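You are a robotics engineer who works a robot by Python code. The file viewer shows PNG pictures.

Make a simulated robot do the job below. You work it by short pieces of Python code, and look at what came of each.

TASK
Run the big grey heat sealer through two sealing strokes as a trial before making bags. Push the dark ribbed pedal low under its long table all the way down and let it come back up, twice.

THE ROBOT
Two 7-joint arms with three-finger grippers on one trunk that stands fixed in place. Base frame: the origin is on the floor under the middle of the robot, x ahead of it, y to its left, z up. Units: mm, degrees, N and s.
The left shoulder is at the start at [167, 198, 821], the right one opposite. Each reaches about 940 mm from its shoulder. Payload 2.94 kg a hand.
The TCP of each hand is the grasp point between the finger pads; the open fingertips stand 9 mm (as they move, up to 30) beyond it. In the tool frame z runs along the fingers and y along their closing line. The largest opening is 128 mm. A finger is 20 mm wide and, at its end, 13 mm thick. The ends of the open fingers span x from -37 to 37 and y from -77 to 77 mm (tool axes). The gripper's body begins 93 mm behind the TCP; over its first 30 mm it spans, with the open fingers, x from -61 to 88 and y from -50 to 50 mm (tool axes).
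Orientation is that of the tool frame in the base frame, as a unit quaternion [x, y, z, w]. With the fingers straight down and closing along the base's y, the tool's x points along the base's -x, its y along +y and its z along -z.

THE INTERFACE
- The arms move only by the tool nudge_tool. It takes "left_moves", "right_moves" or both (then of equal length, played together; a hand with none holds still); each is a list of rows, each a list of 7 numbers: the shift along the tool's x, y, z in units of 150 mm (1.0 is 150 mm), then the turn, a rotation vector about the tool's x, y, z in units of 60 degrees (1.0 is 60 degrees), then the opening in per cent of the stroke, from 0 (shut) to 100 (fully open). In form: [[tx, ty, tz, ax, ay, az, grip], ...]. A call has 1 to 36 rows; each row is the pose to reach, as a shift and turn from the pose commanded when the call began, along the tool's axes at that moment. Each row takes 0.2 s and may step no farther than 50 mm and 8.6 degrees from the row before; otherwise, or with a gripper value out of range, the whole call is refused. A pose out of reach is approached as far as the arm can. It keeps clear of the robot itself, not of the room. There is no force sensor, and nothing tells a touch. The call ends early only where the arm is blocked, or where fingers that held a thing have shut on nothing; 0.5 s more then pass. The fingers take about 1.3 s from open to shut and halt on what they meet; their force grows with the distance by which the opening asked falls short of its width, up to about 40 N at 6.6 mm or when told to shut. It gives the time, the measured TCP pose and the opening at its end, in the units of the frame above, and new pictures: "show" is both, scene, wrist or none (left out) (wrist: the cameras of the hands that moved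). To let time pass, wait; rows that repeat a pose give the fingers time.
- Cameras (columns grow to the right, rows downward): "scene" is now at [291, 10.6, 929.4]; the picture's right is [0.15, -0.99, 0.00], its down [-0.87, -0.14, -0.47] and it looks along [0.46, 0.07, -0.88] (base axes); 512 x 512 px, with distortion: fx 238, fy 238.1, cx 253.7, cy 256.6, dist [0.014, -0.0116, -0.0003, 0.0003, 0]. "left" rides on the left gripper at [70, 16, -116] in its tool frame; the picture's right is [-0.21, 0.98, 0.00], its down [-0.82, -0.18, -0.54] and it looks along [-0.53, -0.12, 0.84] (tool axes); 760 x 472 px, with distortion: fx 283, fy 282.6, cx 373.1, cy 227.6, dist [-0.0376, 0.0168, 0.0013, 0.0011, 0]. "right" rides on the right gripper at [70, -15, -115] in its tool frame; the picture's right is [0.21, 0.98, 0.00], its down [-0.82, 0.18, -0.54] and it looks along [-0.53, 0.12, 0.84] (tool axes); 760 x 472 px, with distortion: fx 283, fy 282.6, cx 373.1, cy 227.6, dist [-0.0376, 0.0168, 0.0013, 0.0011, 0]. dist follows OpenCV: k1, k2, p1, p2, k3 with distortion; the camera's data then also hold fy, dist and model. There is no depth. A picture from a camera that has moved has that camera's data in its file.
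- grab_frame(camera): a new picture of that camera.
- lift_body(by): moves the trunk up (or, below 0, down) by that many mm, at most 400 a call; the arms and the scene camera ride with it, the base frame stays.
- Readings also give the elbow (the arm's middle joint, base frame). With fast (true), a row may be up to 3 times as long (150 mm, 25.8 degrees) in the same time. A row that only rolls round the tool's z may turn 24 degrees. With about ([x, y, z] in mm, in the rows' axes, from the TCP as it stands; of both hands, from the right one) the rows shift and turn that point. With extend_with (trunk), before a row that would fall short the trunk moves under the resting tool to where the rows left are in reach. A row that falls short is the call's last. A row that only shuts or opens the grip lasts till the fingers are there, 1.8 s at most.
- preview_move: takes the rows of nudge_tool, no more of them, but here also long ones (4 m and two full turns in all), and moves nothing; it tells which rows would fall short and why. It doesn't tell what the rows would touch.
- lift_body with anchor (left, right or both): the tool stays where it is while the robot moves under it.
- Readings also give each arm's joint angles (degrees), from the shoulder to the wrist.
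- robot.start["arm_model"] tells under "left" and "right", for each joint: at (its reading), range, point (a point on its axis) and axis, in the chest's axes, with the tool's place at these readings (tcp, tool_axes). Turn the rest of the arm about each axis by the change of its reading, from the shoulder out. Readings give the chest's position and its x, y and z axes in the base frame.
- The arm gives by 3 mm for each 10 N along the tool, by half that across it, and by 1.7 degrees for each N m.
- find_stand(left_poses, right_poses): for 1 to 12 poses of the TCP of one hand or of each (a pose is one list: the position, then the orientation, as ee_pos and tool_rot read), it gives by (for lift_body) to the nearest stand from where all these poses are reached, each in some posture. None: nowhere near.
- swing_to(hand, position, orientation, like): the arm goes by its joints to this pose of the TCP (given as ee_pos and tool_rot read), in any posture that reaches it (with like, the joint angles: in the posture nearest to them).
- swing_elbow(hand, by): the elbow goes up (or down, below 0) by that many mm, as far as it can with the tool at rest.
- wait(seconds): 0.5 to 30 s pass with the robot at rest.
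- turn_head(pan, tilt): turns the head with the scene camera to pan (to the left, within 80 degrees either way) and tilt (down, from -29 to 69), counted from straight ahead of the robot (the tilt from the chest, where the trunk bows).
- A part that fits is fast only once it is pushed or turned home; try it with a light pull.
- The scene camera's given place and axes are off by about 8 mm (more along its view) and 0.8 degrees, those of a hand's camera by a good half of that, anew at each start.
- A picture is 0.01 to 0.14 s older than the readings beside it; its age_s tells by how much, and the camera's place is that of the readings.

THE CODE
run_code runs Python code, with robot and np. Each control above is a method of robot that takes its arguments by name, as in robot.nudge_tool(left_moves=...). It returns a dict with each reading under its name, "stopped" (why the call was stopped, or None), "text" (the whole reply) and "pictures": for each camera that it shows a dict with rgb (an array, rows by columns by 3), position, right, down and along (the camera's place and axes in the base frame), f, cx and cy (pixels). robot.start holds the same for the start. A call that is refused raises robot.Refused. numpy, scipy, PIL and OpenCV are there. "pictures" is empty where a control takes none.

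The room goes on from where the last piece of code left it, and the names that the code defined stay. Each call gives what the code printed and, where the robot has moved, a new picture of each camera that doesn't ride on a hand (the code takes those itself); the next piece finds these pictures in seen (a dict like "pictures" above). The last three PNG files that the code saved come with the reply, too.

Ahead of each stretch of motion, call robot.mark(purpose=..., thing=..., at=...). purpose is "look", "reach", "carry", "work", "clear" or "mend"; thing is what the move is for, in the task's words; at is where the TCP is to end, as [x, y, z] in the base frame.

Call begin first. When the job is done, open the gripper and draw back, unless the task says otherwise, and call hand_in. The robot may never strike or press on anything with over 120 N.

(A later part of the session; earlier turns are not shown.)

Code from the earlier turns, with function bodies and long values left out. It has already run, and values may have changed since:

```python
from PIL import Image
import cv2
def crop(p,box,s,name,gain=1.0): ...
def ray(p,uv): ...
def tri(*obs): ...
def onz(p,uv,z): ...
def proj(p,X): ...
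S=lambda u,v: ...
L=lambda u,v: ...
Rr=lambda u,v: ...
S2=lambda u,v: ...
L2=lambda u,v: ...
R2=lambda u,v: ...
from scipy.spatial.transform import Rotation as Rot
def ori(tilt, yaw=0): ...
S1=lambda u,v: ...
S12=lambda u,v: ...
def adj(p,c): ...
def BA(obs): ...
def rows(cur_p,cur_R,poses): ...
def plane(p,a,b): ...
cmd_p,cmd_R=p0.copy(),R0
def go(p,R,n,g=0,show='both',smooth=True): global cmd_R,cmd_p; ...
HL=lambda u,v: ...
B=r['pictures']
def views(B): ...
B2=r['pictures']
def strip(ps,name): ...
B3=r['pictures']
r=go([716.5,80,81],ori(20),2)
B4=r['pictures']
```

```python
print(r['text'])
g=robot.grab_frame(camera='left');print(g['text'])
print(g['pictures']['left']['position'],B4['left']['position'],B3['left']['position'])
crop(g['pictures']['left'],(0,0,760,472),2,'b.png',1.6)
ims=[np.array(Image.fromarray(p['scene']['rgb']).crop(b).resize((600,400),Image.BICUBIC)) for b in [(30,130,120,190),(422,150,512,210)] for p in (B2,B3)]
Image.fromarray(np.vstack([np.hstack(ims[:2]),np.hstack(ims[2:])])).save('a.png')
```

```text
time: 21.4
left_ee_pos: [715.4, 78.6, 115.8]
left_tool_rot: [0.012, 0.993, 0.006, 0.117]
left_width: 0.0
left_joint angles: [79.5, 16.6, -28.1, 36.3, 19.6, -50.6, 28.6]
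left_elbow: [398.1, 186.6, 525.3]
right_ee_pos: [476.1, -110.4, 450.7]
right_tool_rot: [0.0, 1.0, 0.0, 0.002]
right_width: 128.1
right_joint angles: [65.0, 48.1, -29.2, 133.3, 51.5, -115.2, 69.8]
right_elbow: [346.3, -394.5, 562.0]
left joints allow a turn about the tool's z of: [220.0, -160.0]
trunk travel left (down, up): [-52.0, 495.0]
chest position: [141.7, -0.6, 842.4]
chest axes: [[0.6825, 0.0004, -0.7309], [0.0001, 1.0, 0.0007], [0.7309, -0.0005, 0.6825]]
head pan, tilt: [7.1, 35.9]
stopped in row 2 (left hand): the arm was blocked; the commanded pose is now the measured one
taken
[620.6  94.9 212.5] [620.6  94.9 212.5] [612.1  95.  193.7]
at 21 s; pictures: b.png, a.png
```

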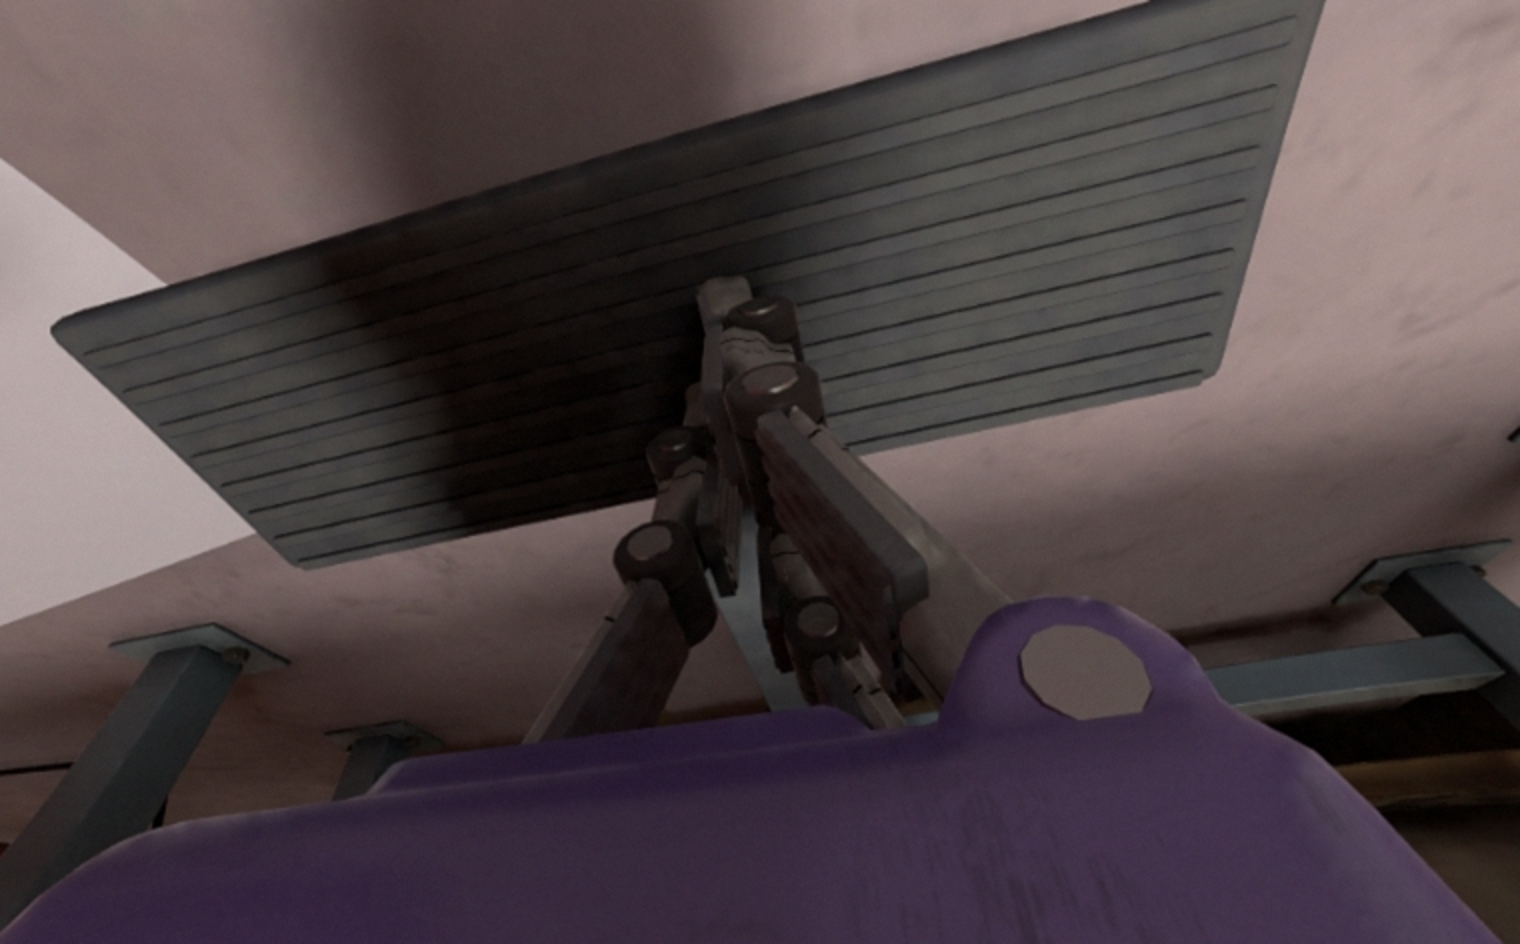

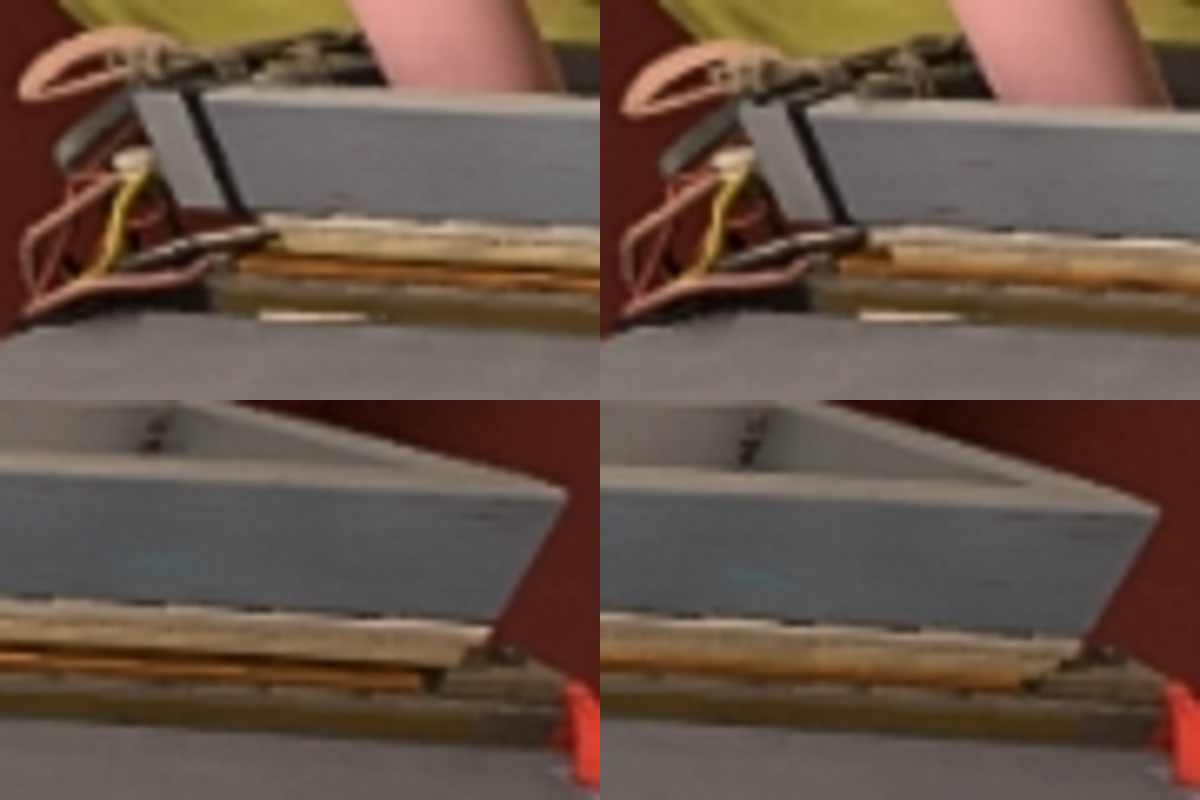

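```python
cmd_p=np.array([716.5,79.5,101.]);cmd_R=ori(20)*Rot.from_rotvec(np.radians([-0.3,3.9,0.8]))
robot.mark(purpose="work",thing="dark ribbed pedal, let it come back up",at=[715,80,212])
r=go([715,80,212],ori(20),9)
U=r['pictures'];views(U)
```

```text
cmd [715.  80. 212.] meas [713.3, 81.3, 209.8] err [-1.7  1.3 -2.2] rot [ 0.62 -0.28  0.24] w 0.0 stopped None chest [143.7, 1.0, 842.2]
at 24 s; pictures: scene, b.png, a.png, c.png
```

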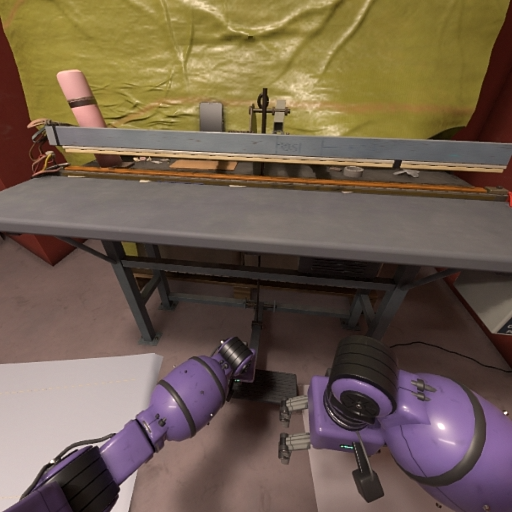

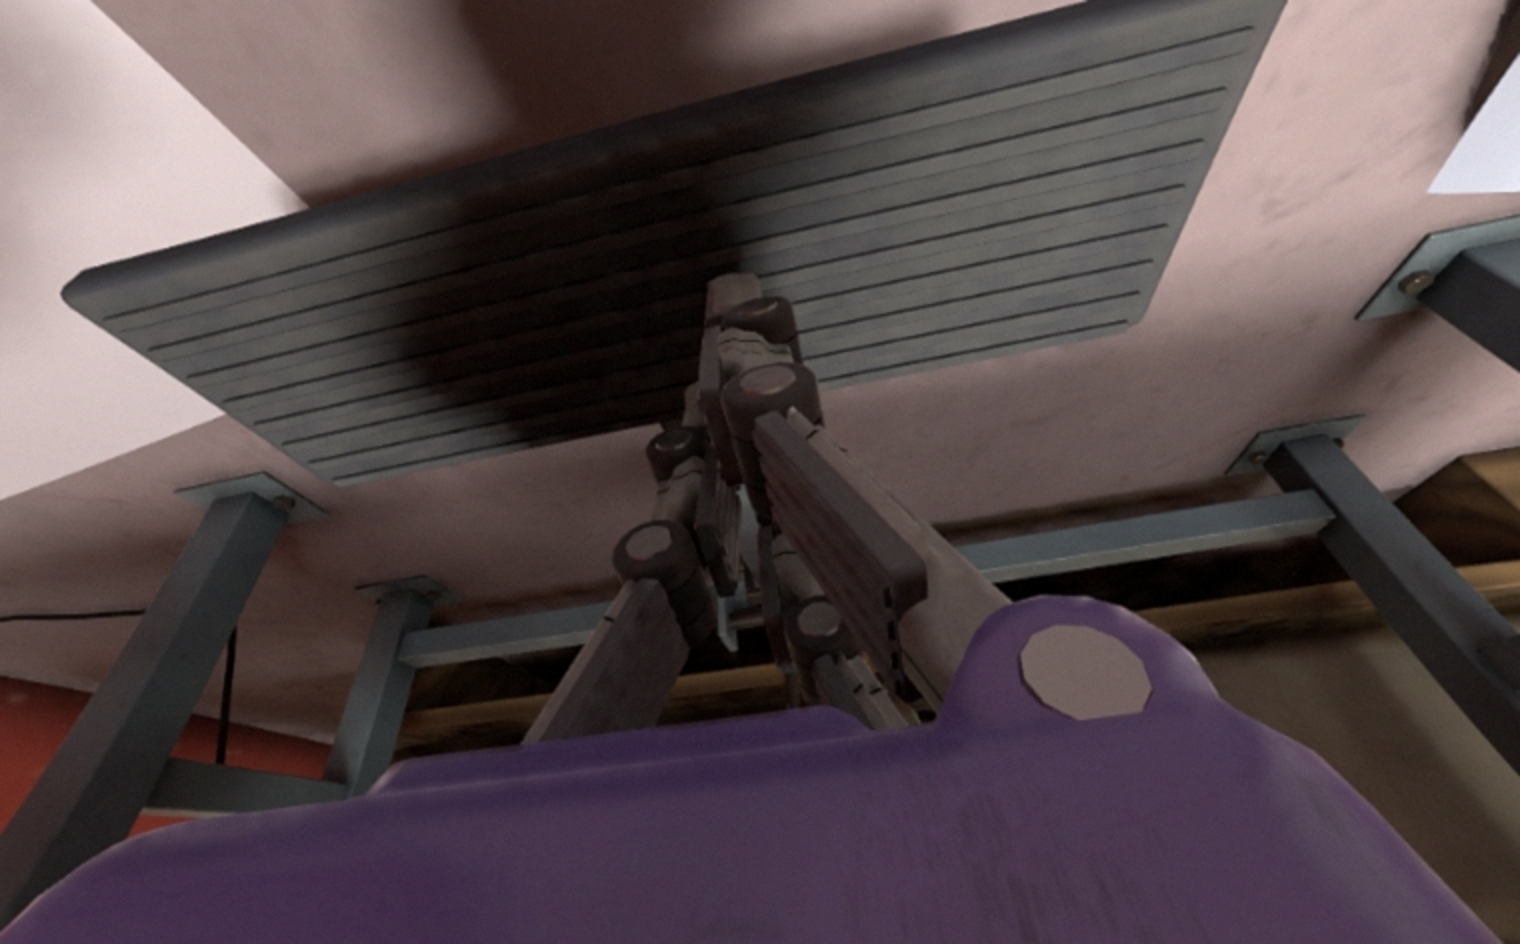

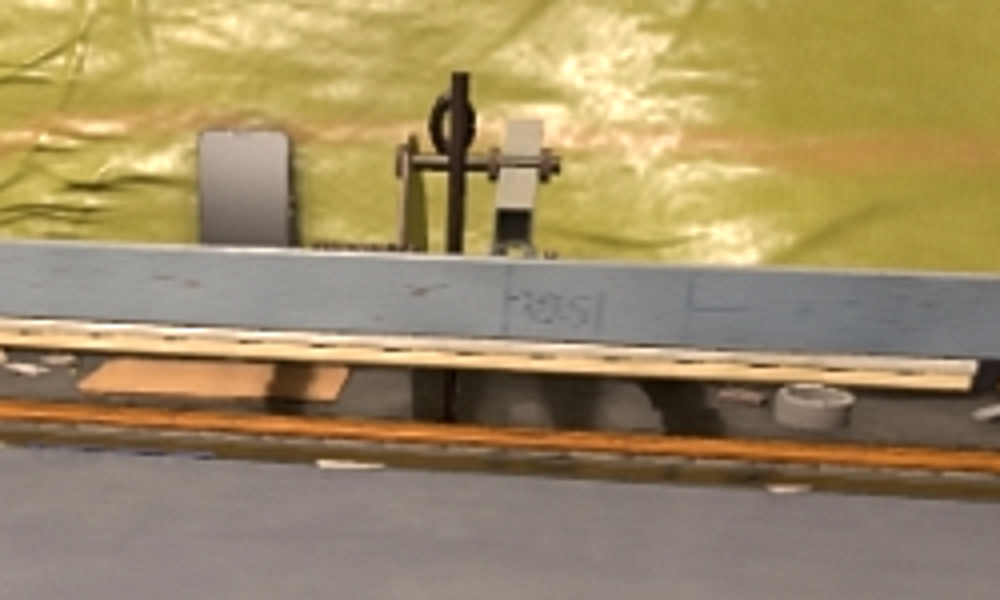

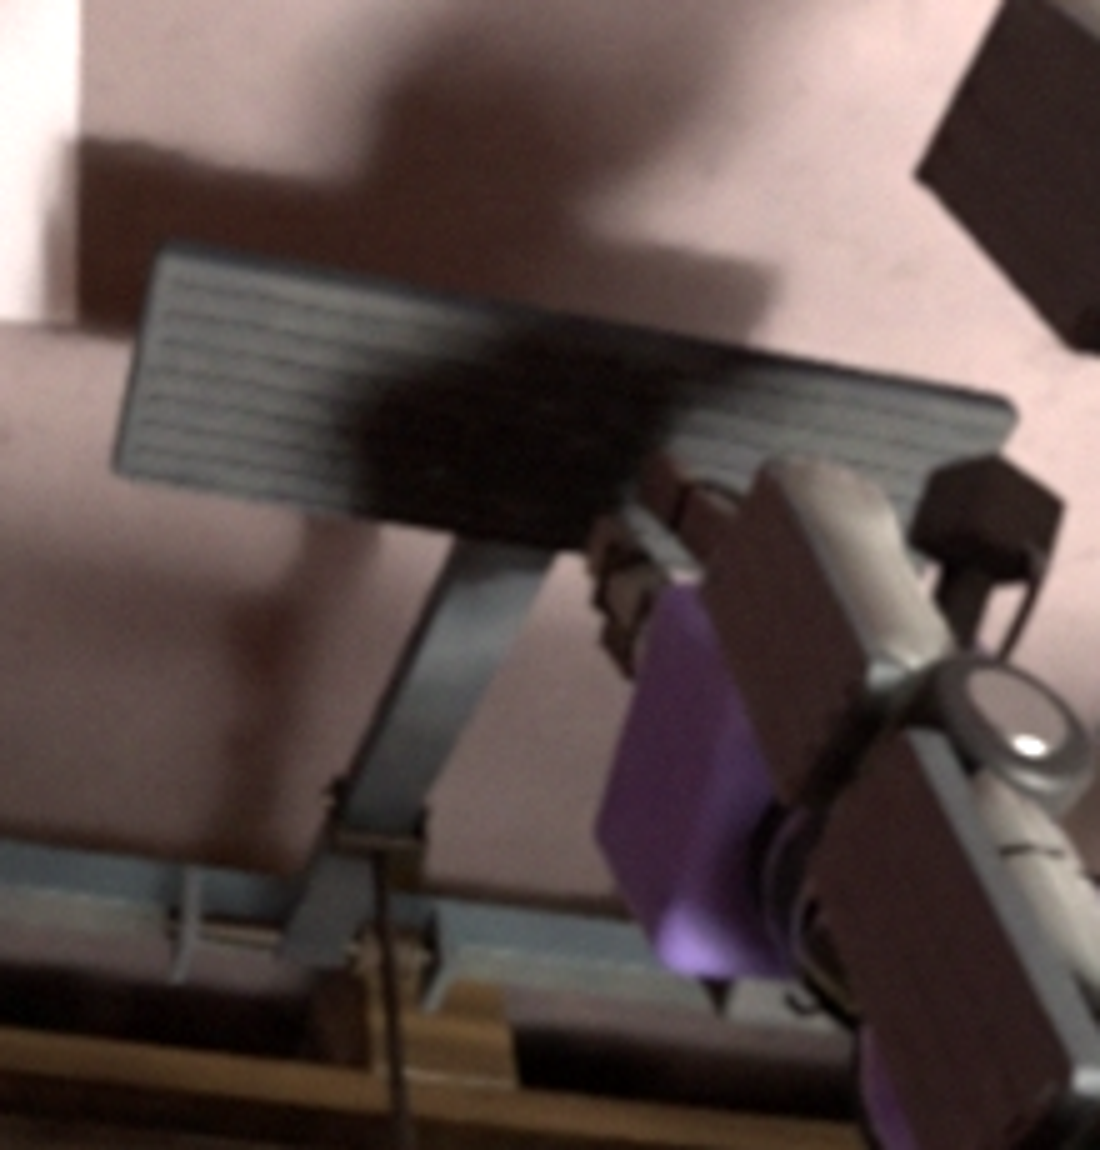

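```python
cmd_p=np.array(r['left_ee_pos']);cmd_R=Rot.from_quat(r['left_tool_rot'])
robot.mark(purpose="work",thing="dark ribbed pedal, second stroke down",at=[716,80,83])
r=go([716,80,83],ori(20),14)
print(r['chest axes'],r['left_joint angles'])
D=r['pictures'];views(D)
strip([B3['scene'],D['scene']],'b.png')
```

```text
cmd [716.  80.  83.] meas [713.1, 86.9, 124.9] err [-2.9  6.9 41.9] rot [-2.14  5.17  1.08] w 0.0 stopped stopped in row 14 (left hand): the arm was blocked; the commanded pose is now the measured one chest [141.2, -0.2, 841.8]
[[0.6823, 0.0003, -0.7311], [0.0, 1.0, 0.0004], [0.7311, -0.0003, 0.6823]] [76.6, 17.9, -27.8, 43.1, 15.7, -53.7, 32.2]
at 28 s; pictures: scene, a.png, c.png, b.png
```

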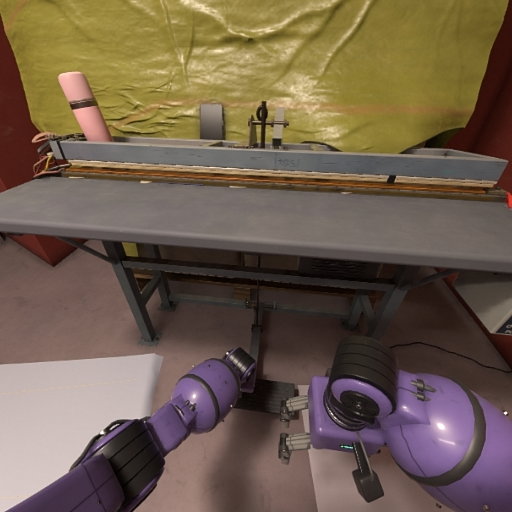

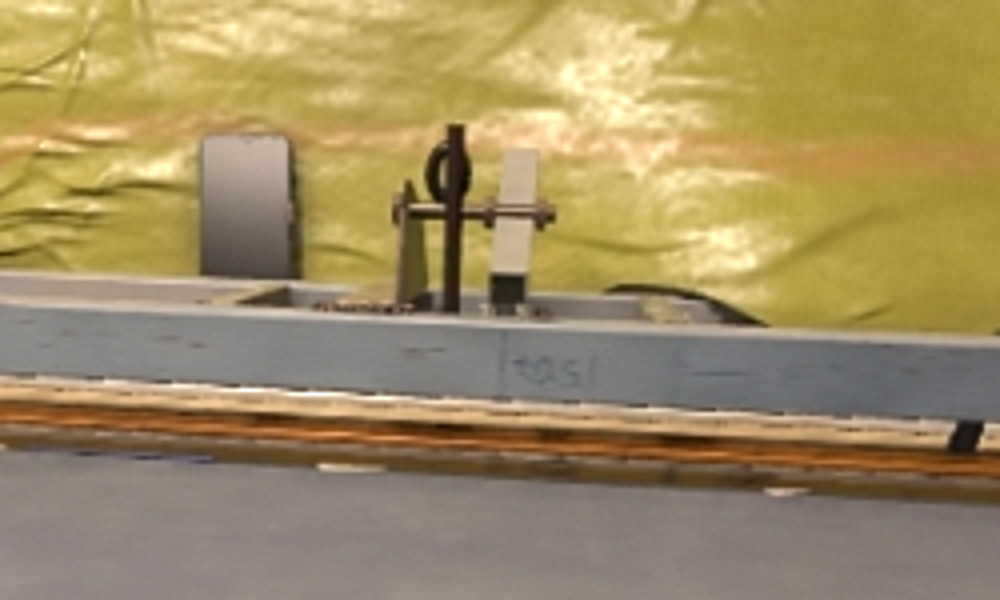

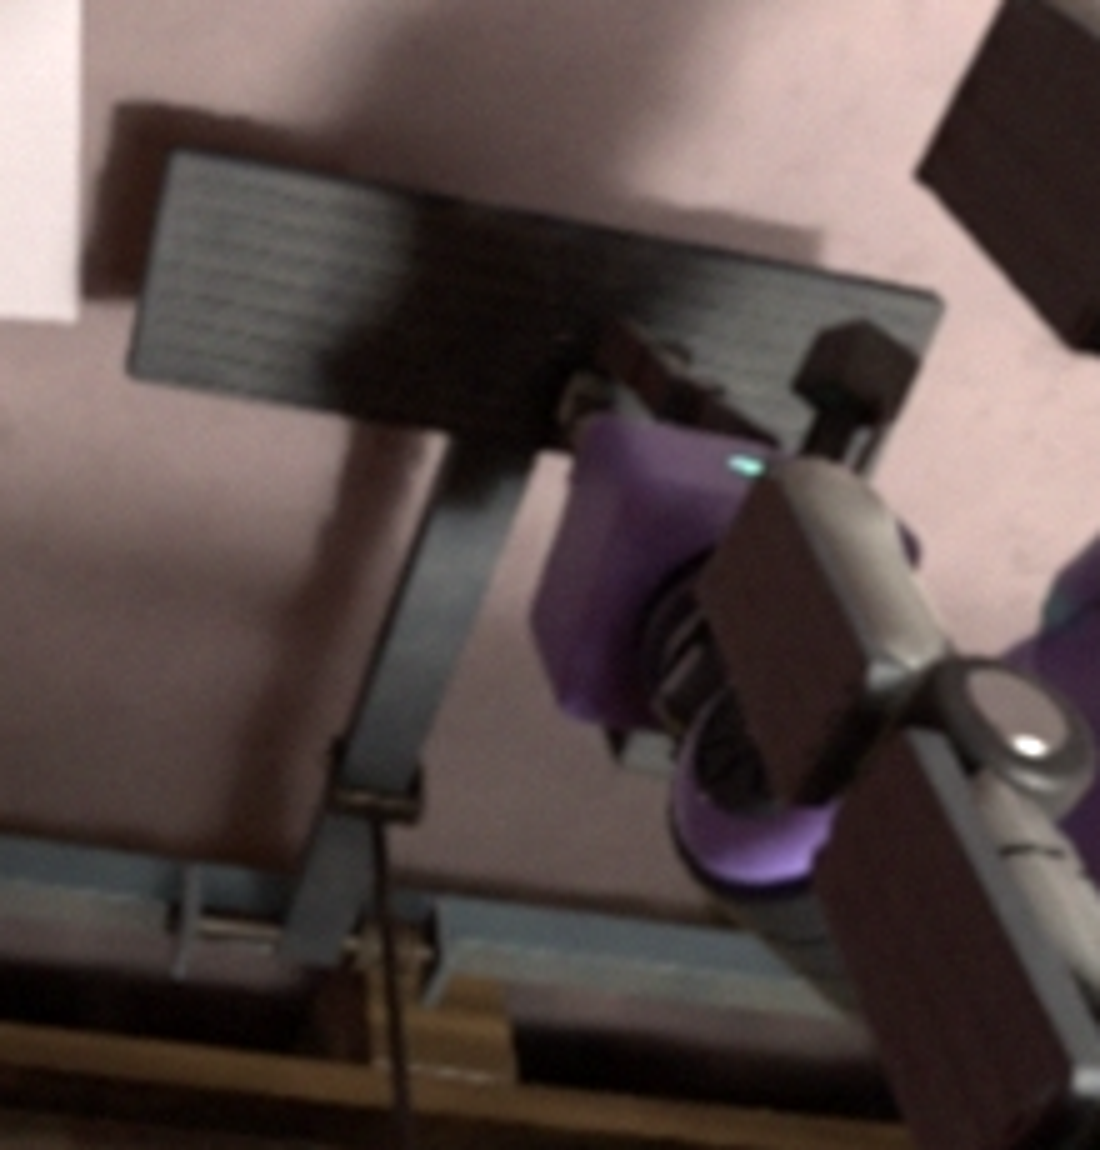

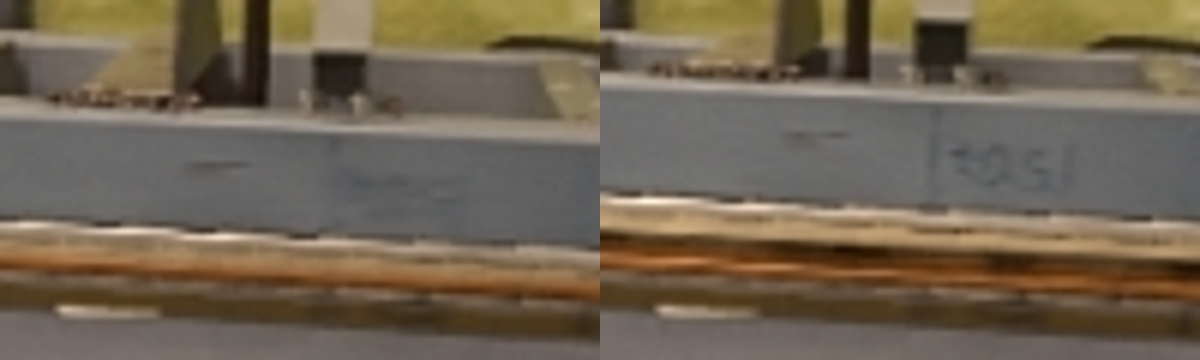

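```python
print(r['text'])
crop(D['left'],(0,0,760,472),2,'b.png',1.8)
ims=[np.array(Image.fromarray(np.clip(p['left']['rgb']*2.5,0,255).astype(np.uint8)).crop((290,110,470,330)).resize((540,660),Image.BICUBIC)) for p in (B3,B4,D)]
Image.fromarray(np.hstack(ims)).save('a.png')
# find the commanded pose from reach previews (no motion)
for dz in (20,30,40,50,60,70,80):
    Rn=Rot.from_quat(r['left_tool_rot'])
    print(dz,robot.preview_move(left_moves=[list(map(float,Rn.inv().apply([0,0,-dz])/150))+[0,0,0,0]])['text'])
```

```text
time: 27.7
left_ee_pos: [713.1, 86.9, 124.9]
left_tool_rot: [0.006, 0.991, 0.02, 0.129]
left_width: 0.0
left_joint angles: [76.6, 17.9, -27.8, 43.1, 15.7, -53.7, 32.2]
left_elbow: [388.3, 200.8, 522.7]
right_ee_pos: [474.0, -110.2, 452.1]
right_tool_rot: [0.0, 1.0, 0.0, 0.002]
right_width: 128.1
right_joint angles: [65.0, 48.1, -29.3, 133.3, 51.4, -115.2, 69.8]
right_elbow: [344.8, -395.1, 564.6]
left joints allow a turn about the tool's z of: [220.0, -170.0]
trunk travel left (down, up): [-52.0, 495.0]
chest position: [141.2, -0.2, 841.8]
chest axes: [[0.6823, 0.0003, -0.7311], [0.0, 1.0, 0.0004], [0.7311, -0.0003, 0.6823]]
head pan, tilt: [7.1, 35.9]
stopped in row 14 (left hand): the arm was blocked; the commanded pose is now the measured one
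20 every row is in reach
30 every row is in reach
40 left hand would fall short: row 1 (row 1: the arm is stretched; short by 4.0 mm and 0.0 degrees; the last pose is in reach with the trunk moved by -50.0 mm; with extend_with the robot looks for a place from which the rows are in reach)
50 left hand would fall short: row 1 (row 1: the arm is stretched; short by 13.0 mm and 0.0 degrees; the last pose is in reach with the trunk moved by -50.0 mm; with extend_with the robot looks for a place from which the rows are in reach)
60 left hand would fall short: row 1 (row 1: the arm is stretched; short by 23.0 mm and 0.0 degrees; the last pose is in reach with the trunk moved by -50.0 mm; with extend_with the robot looks for a place from which the rows are in reach)
70 left hand would fall short: row 1 (row 1: the arm is stretched; short by 34.0 mm and 0.0 degrees; the last pose is in reach with the trunk moved by -50.0 mm; with extend_with the robot looks for a place from which the rows are in reach)
80 left hand would fall short: row 1 (row 1: the arm is stretched; short by 43.0 mm and 0.0 degrees; no clear posture reaches the last pose from here; with extend_with the robot looks for a place from which the rows are in reach)
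at 28 s; pictures: scene, b.png, a.png
```

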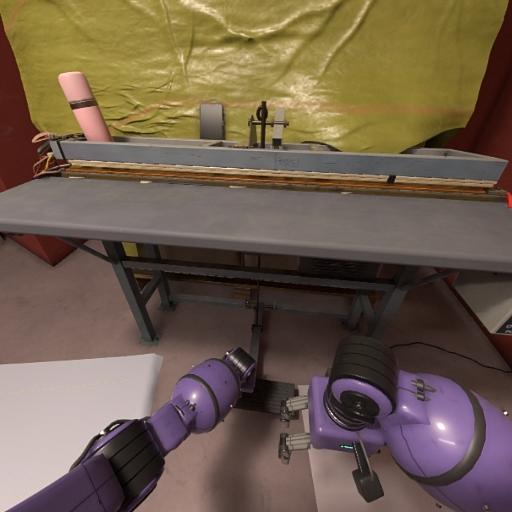

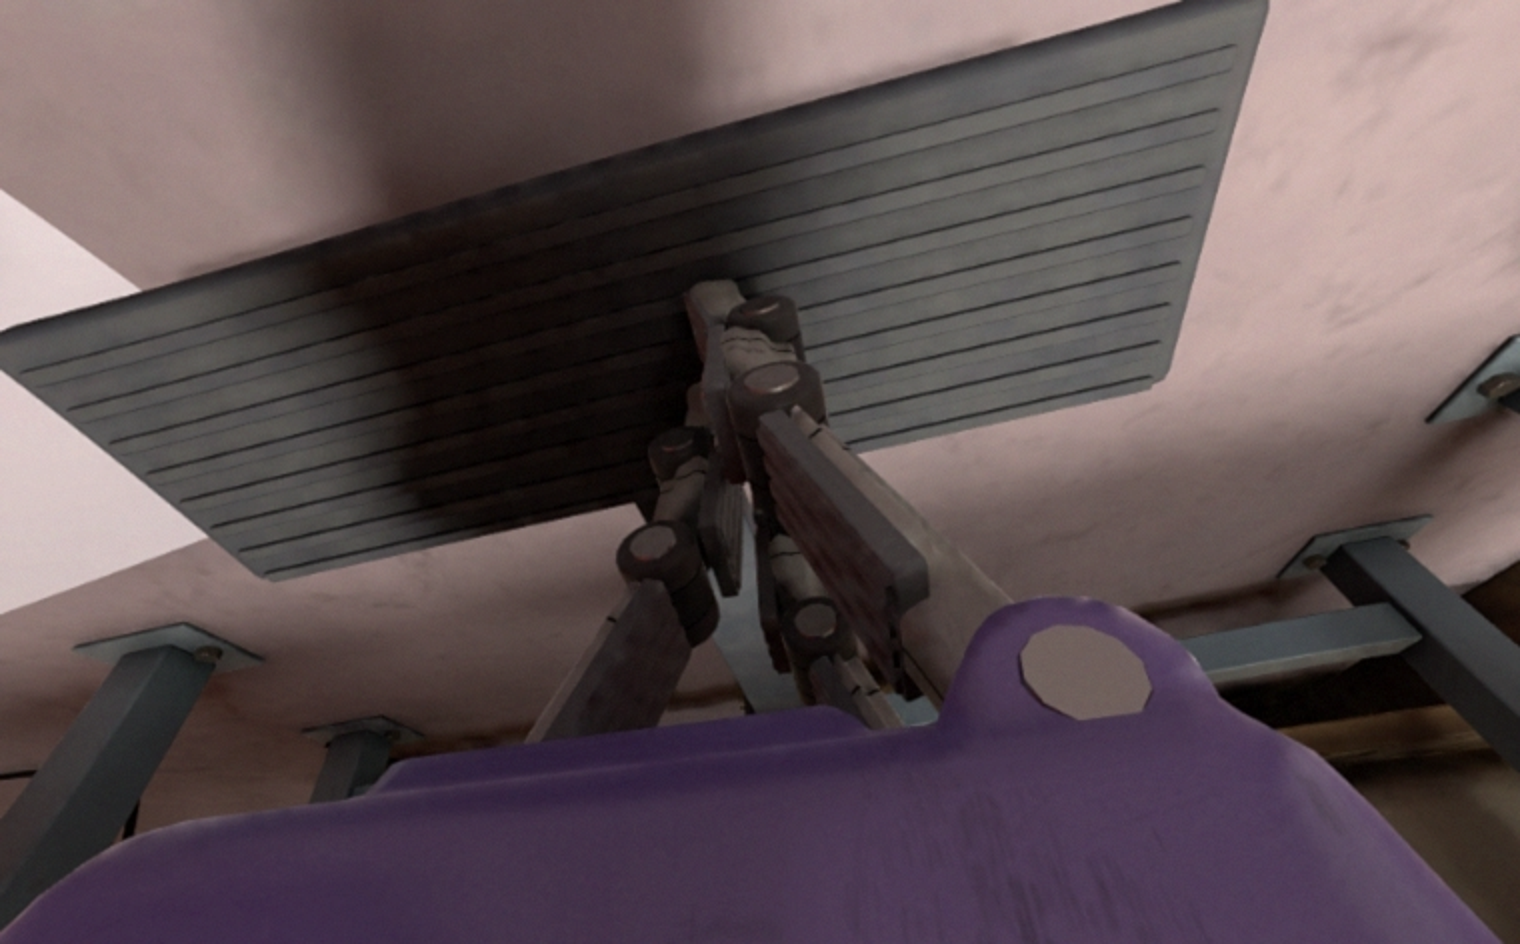

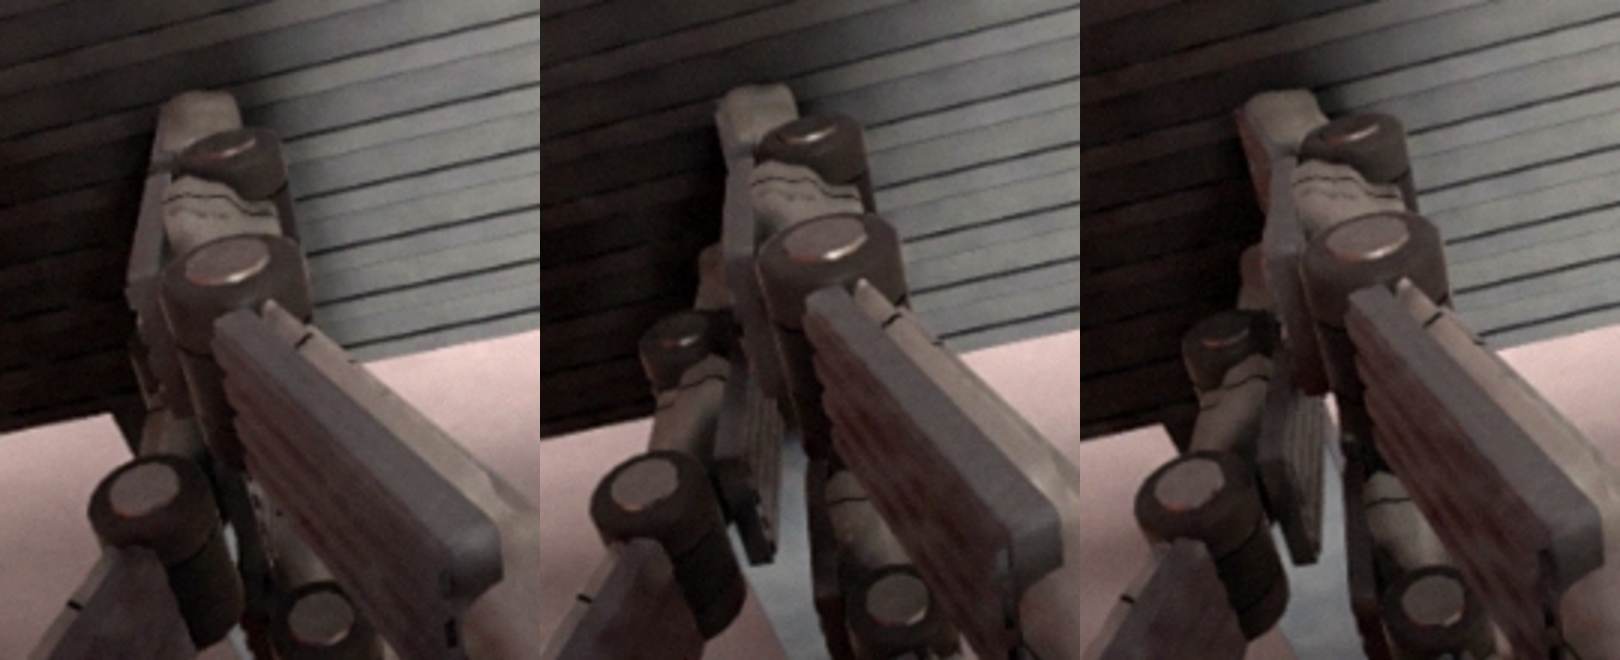

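```python
cmd_p=np.array([714.,85,109.]);cmd_R=ori(20)*Rot.from_rotvec(np.radians([-1.3,2.7,0.55]))
robot.mark(purpose="work",thing="dark ribbed pedal, second stroke down",at=[716,84,87])
r=go([716,84,87],ori(20),7)
print(r['chest axes'],r['left_joint angles'])
D2=r['pictures'];views(D2)
strip([B3['scene'],D2['scene']],'b.png')
```

```text
cmd [716.  84.  87.] meas [713.6, 88.7, 104.0] err [-2.4  4.7 17. ] rot [-0.74  2.98  1.06] w 0.0 stopped None chest [140.9, -0.2, 841.8]
[[0.6825, 0.0003, -0.7309], [0.0, 1.0, 0.0004], [0.7309, -0.0003, 0.6825]] [77.0, 16.7, -27.7, 37.2, 15.6, -46.2, 31.2]
at 30 s; pictures: scene, a.png, c.png, b.png
```

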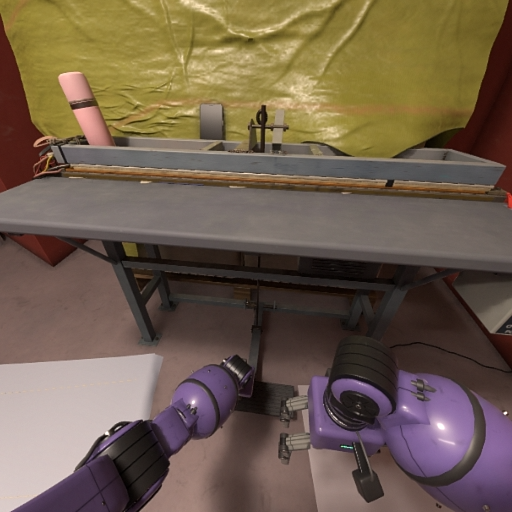

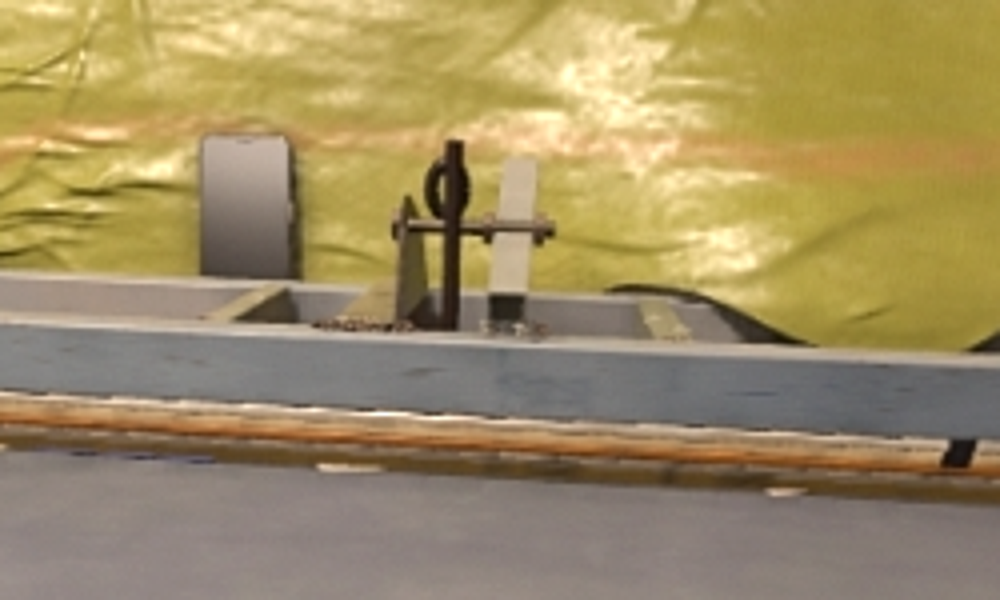

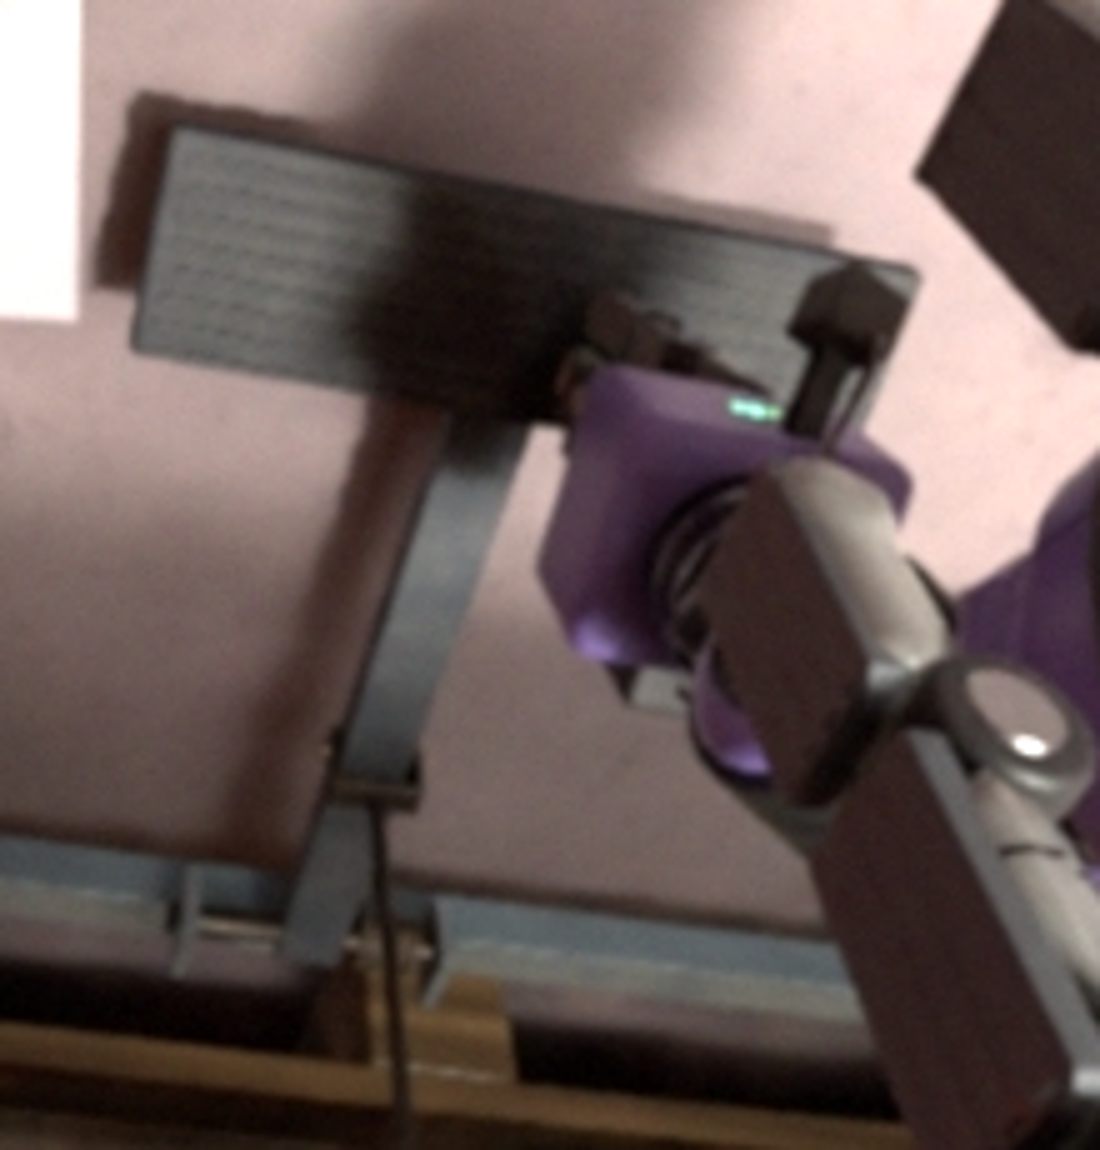

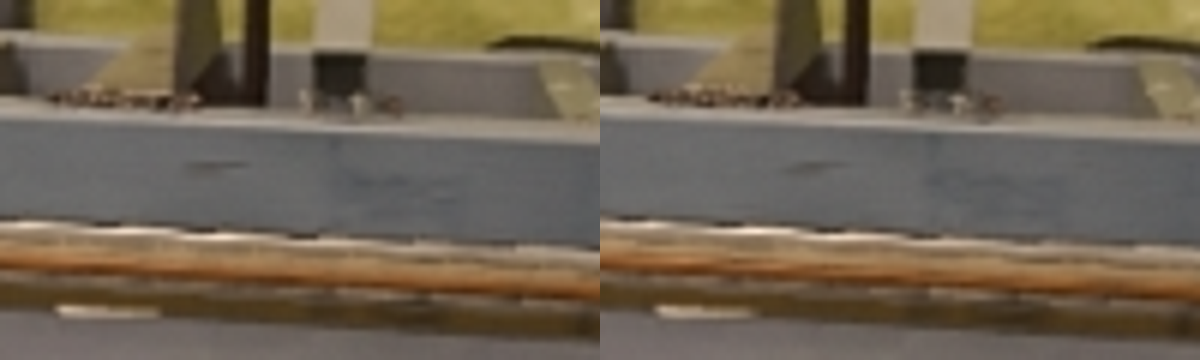

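```python
robot.mark(purpose="work",thing="dark ribbed pedal, second stroke down",at=[716.3,84,83])
r=go([716.3,84,83],ori(20),3,smooth=False)
print(r['chest axes'],r['left_joint angles'])
D3=r['pictures'];views(D3)
strip([B3['scene'],D3['scene']],'b.png')
def shift(a,b,box):
    g=lambda p:cv2.cvtColor(p['rgb'],cv2.COLOR_RGB2GRAY).astype(np.float32)
    x0,y0,x1,y1=box;W=np.array([[1,0,x0],[0,1,y0]],np.float32)
    _,W=cv2.findTransformECC(g(a)[y0:y1,x0:x1].copy(),g(b),W,cv2.MOTION_TRANSLATION,(3,200,1e-6),None,3)
    return (W[:,2]-[x0,y0]).round(2)
for n,p in (('B2',B2),('B4',B4),('D2',D2),('D3',D3)):
    print(n,'jaw',shift(B3['scene'],p['scene'],(468,153,508,178)),'bg',shift(B3['scene'],p['scene'],(195,95,230,125)),'pedal',shift(B3['right'],p['right'],(350,230,385,250)),'bg',shift(B3['right'],p['right'],(195,235,255,285)))
```

```text
cmd [716.3  84.   83. ] meas [714.1, 88.4, 100.7] err [-2.2  4.4 17.7] rot [-0.74  3.32  1.06] w 0.0 stopped None chest [140.7, -0.2, 841.9]
[[0.6827, 0.0003, -0.7307], [0.0, 1.0, 0.0004], [0.7307, -0.0003, 0.6827]] [77.8, 16.3, -27.5, 35.1, 16.0, -45.4, 30.5]
B2 jaw [ 0.7 -1.6] bg [-0.02 -0.02] pedal [0.35 2.4 ] bg [ 0.18 -0.02]
B4 jaw [ 0.52 -2.15] bg [-0.06  0.25] pedal [-3.54  2.96] bg [ 0.17 -0.06]
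D2 jaw [-0.02 -0.16] bg [0.02 0.14] pedal [2.69 0.82] bg [-0.01 -0.07]
D3 jaw [-0.39  0.35] bg [0.02 0.25] pedal [2.3  0.13] bg [ 0.18 -0.15]
at 31 s; pictures: scene, a.png, c.png, b.png
```

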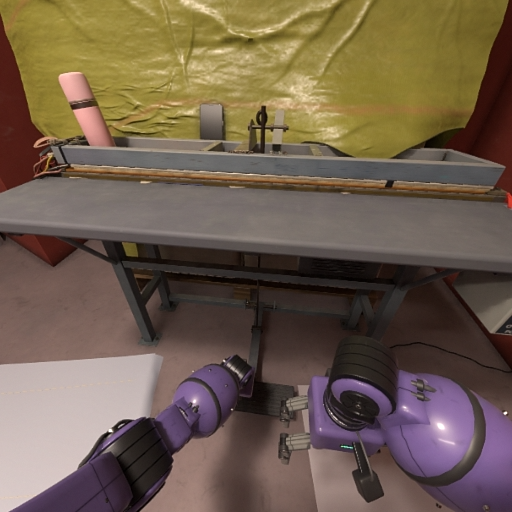

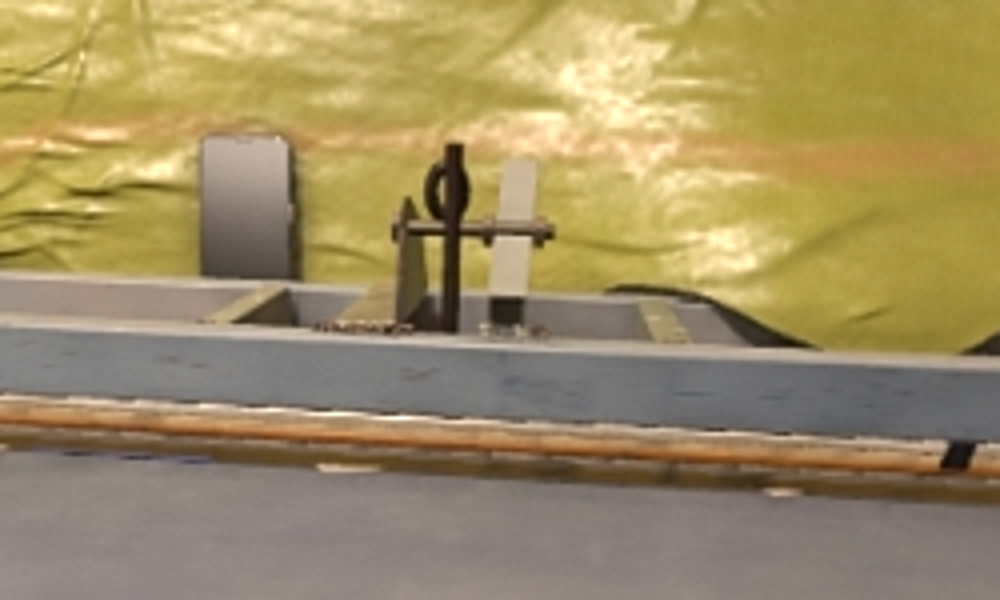

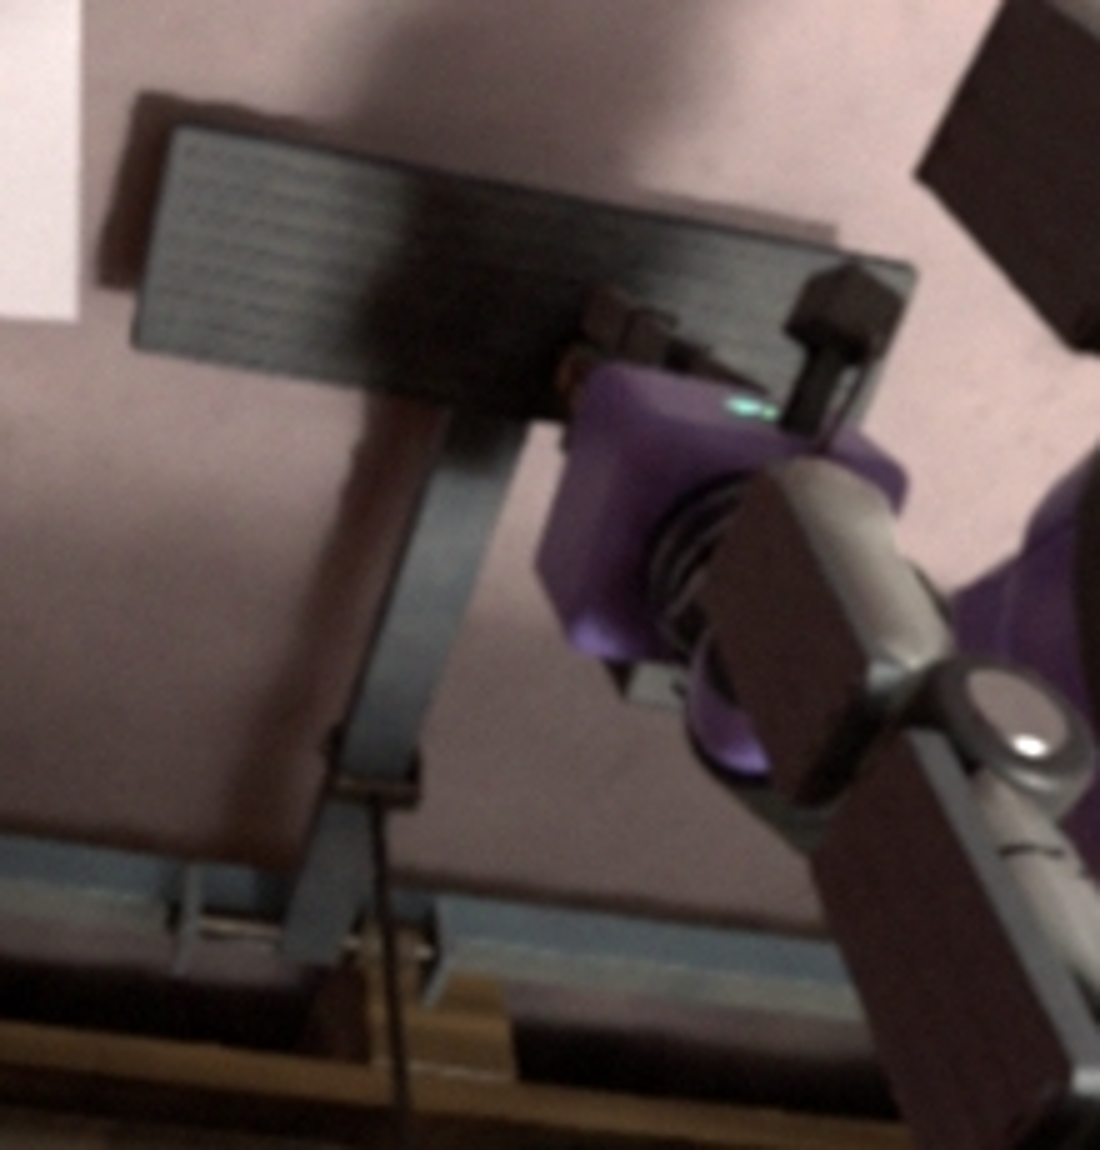

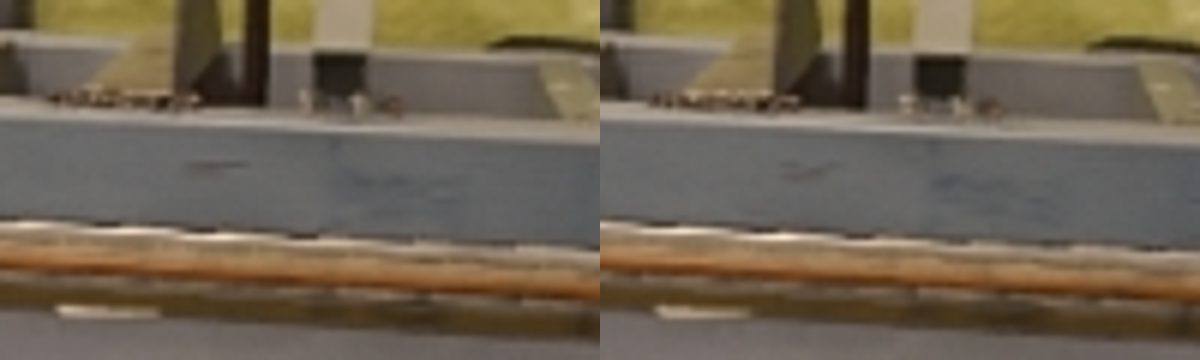

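```python
robot.mark(purpose="work",thing="dark ribbed pedal, second stroke down",at=[716.5,84,80])
r=go([716.5,84,80],ori(20),2,smooth=False)
print(r['chest axes'],r['left_joint angles'])
D4=r['pictures'];views(D4)
strip([D3['scene'],D4['scene']],'b.png')
for n,p in (('B2',B2),('D2',D2),('D3',D3),('D4',D4)):
    print(n,'jaw',shift(B3['scene'],p['scene'],(468,153,508,178)),shift(B3['scene'],p['scene'],(245,103,293,135)),'bg',shift(B3['scene'],p['scene'],(195,95,230,125)),'pedal',shift(B3['right'],p['right'],(341,232,362,248)),'bg',shift(B3['right'],p['right'],(195,235,255,285)))
```

```text
cmd [716.5  84.   80. ] meas [714.9, 86.4, 114.3] err [-1.6  2.4 34.3] rot [-1.15  6.79  2.07] w 0.0 stopped stopped in row 2 (left hand): the arm was blocked; the commanded pose is now the measured one chest [141.1, -0.2, 841.7]
[[0.6823, 0.0003, -0.7311], [0.0, 1.0, 0.0004], [0.7311, -0.0003, 0.6823]] [79.1, 16.7, -26.9, 36.4, 18.5, -51.1, 27.7]
B2 jaw [ 0.7 -1.6] [ 0.1  -1.56] bg [-0.02 -0.02] pedal [-0.19  2.31] bg [ 0.18 -0.02]
D2 jaw [-0.02 -0.16] [-0.01 -0.13] bg [0.02 0.14] pedal [-0.02  0.35] bg [-0.01 -0.07]
D3 jaw [-0.39  0.35] [-0.06  0.43] bg [0.02 0.25] pedal [ 0.1  -0.26] bg [ 0.18 -0.15]
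D4 jaw [ 0.87 -2.27] [ 0.12 -2.17] bg [-0.03  0.12] pedal [-0.32  3.42] bg [-0.04  0.11]
at 32 s; pictures: scene, a.png, c.png, b.png
```

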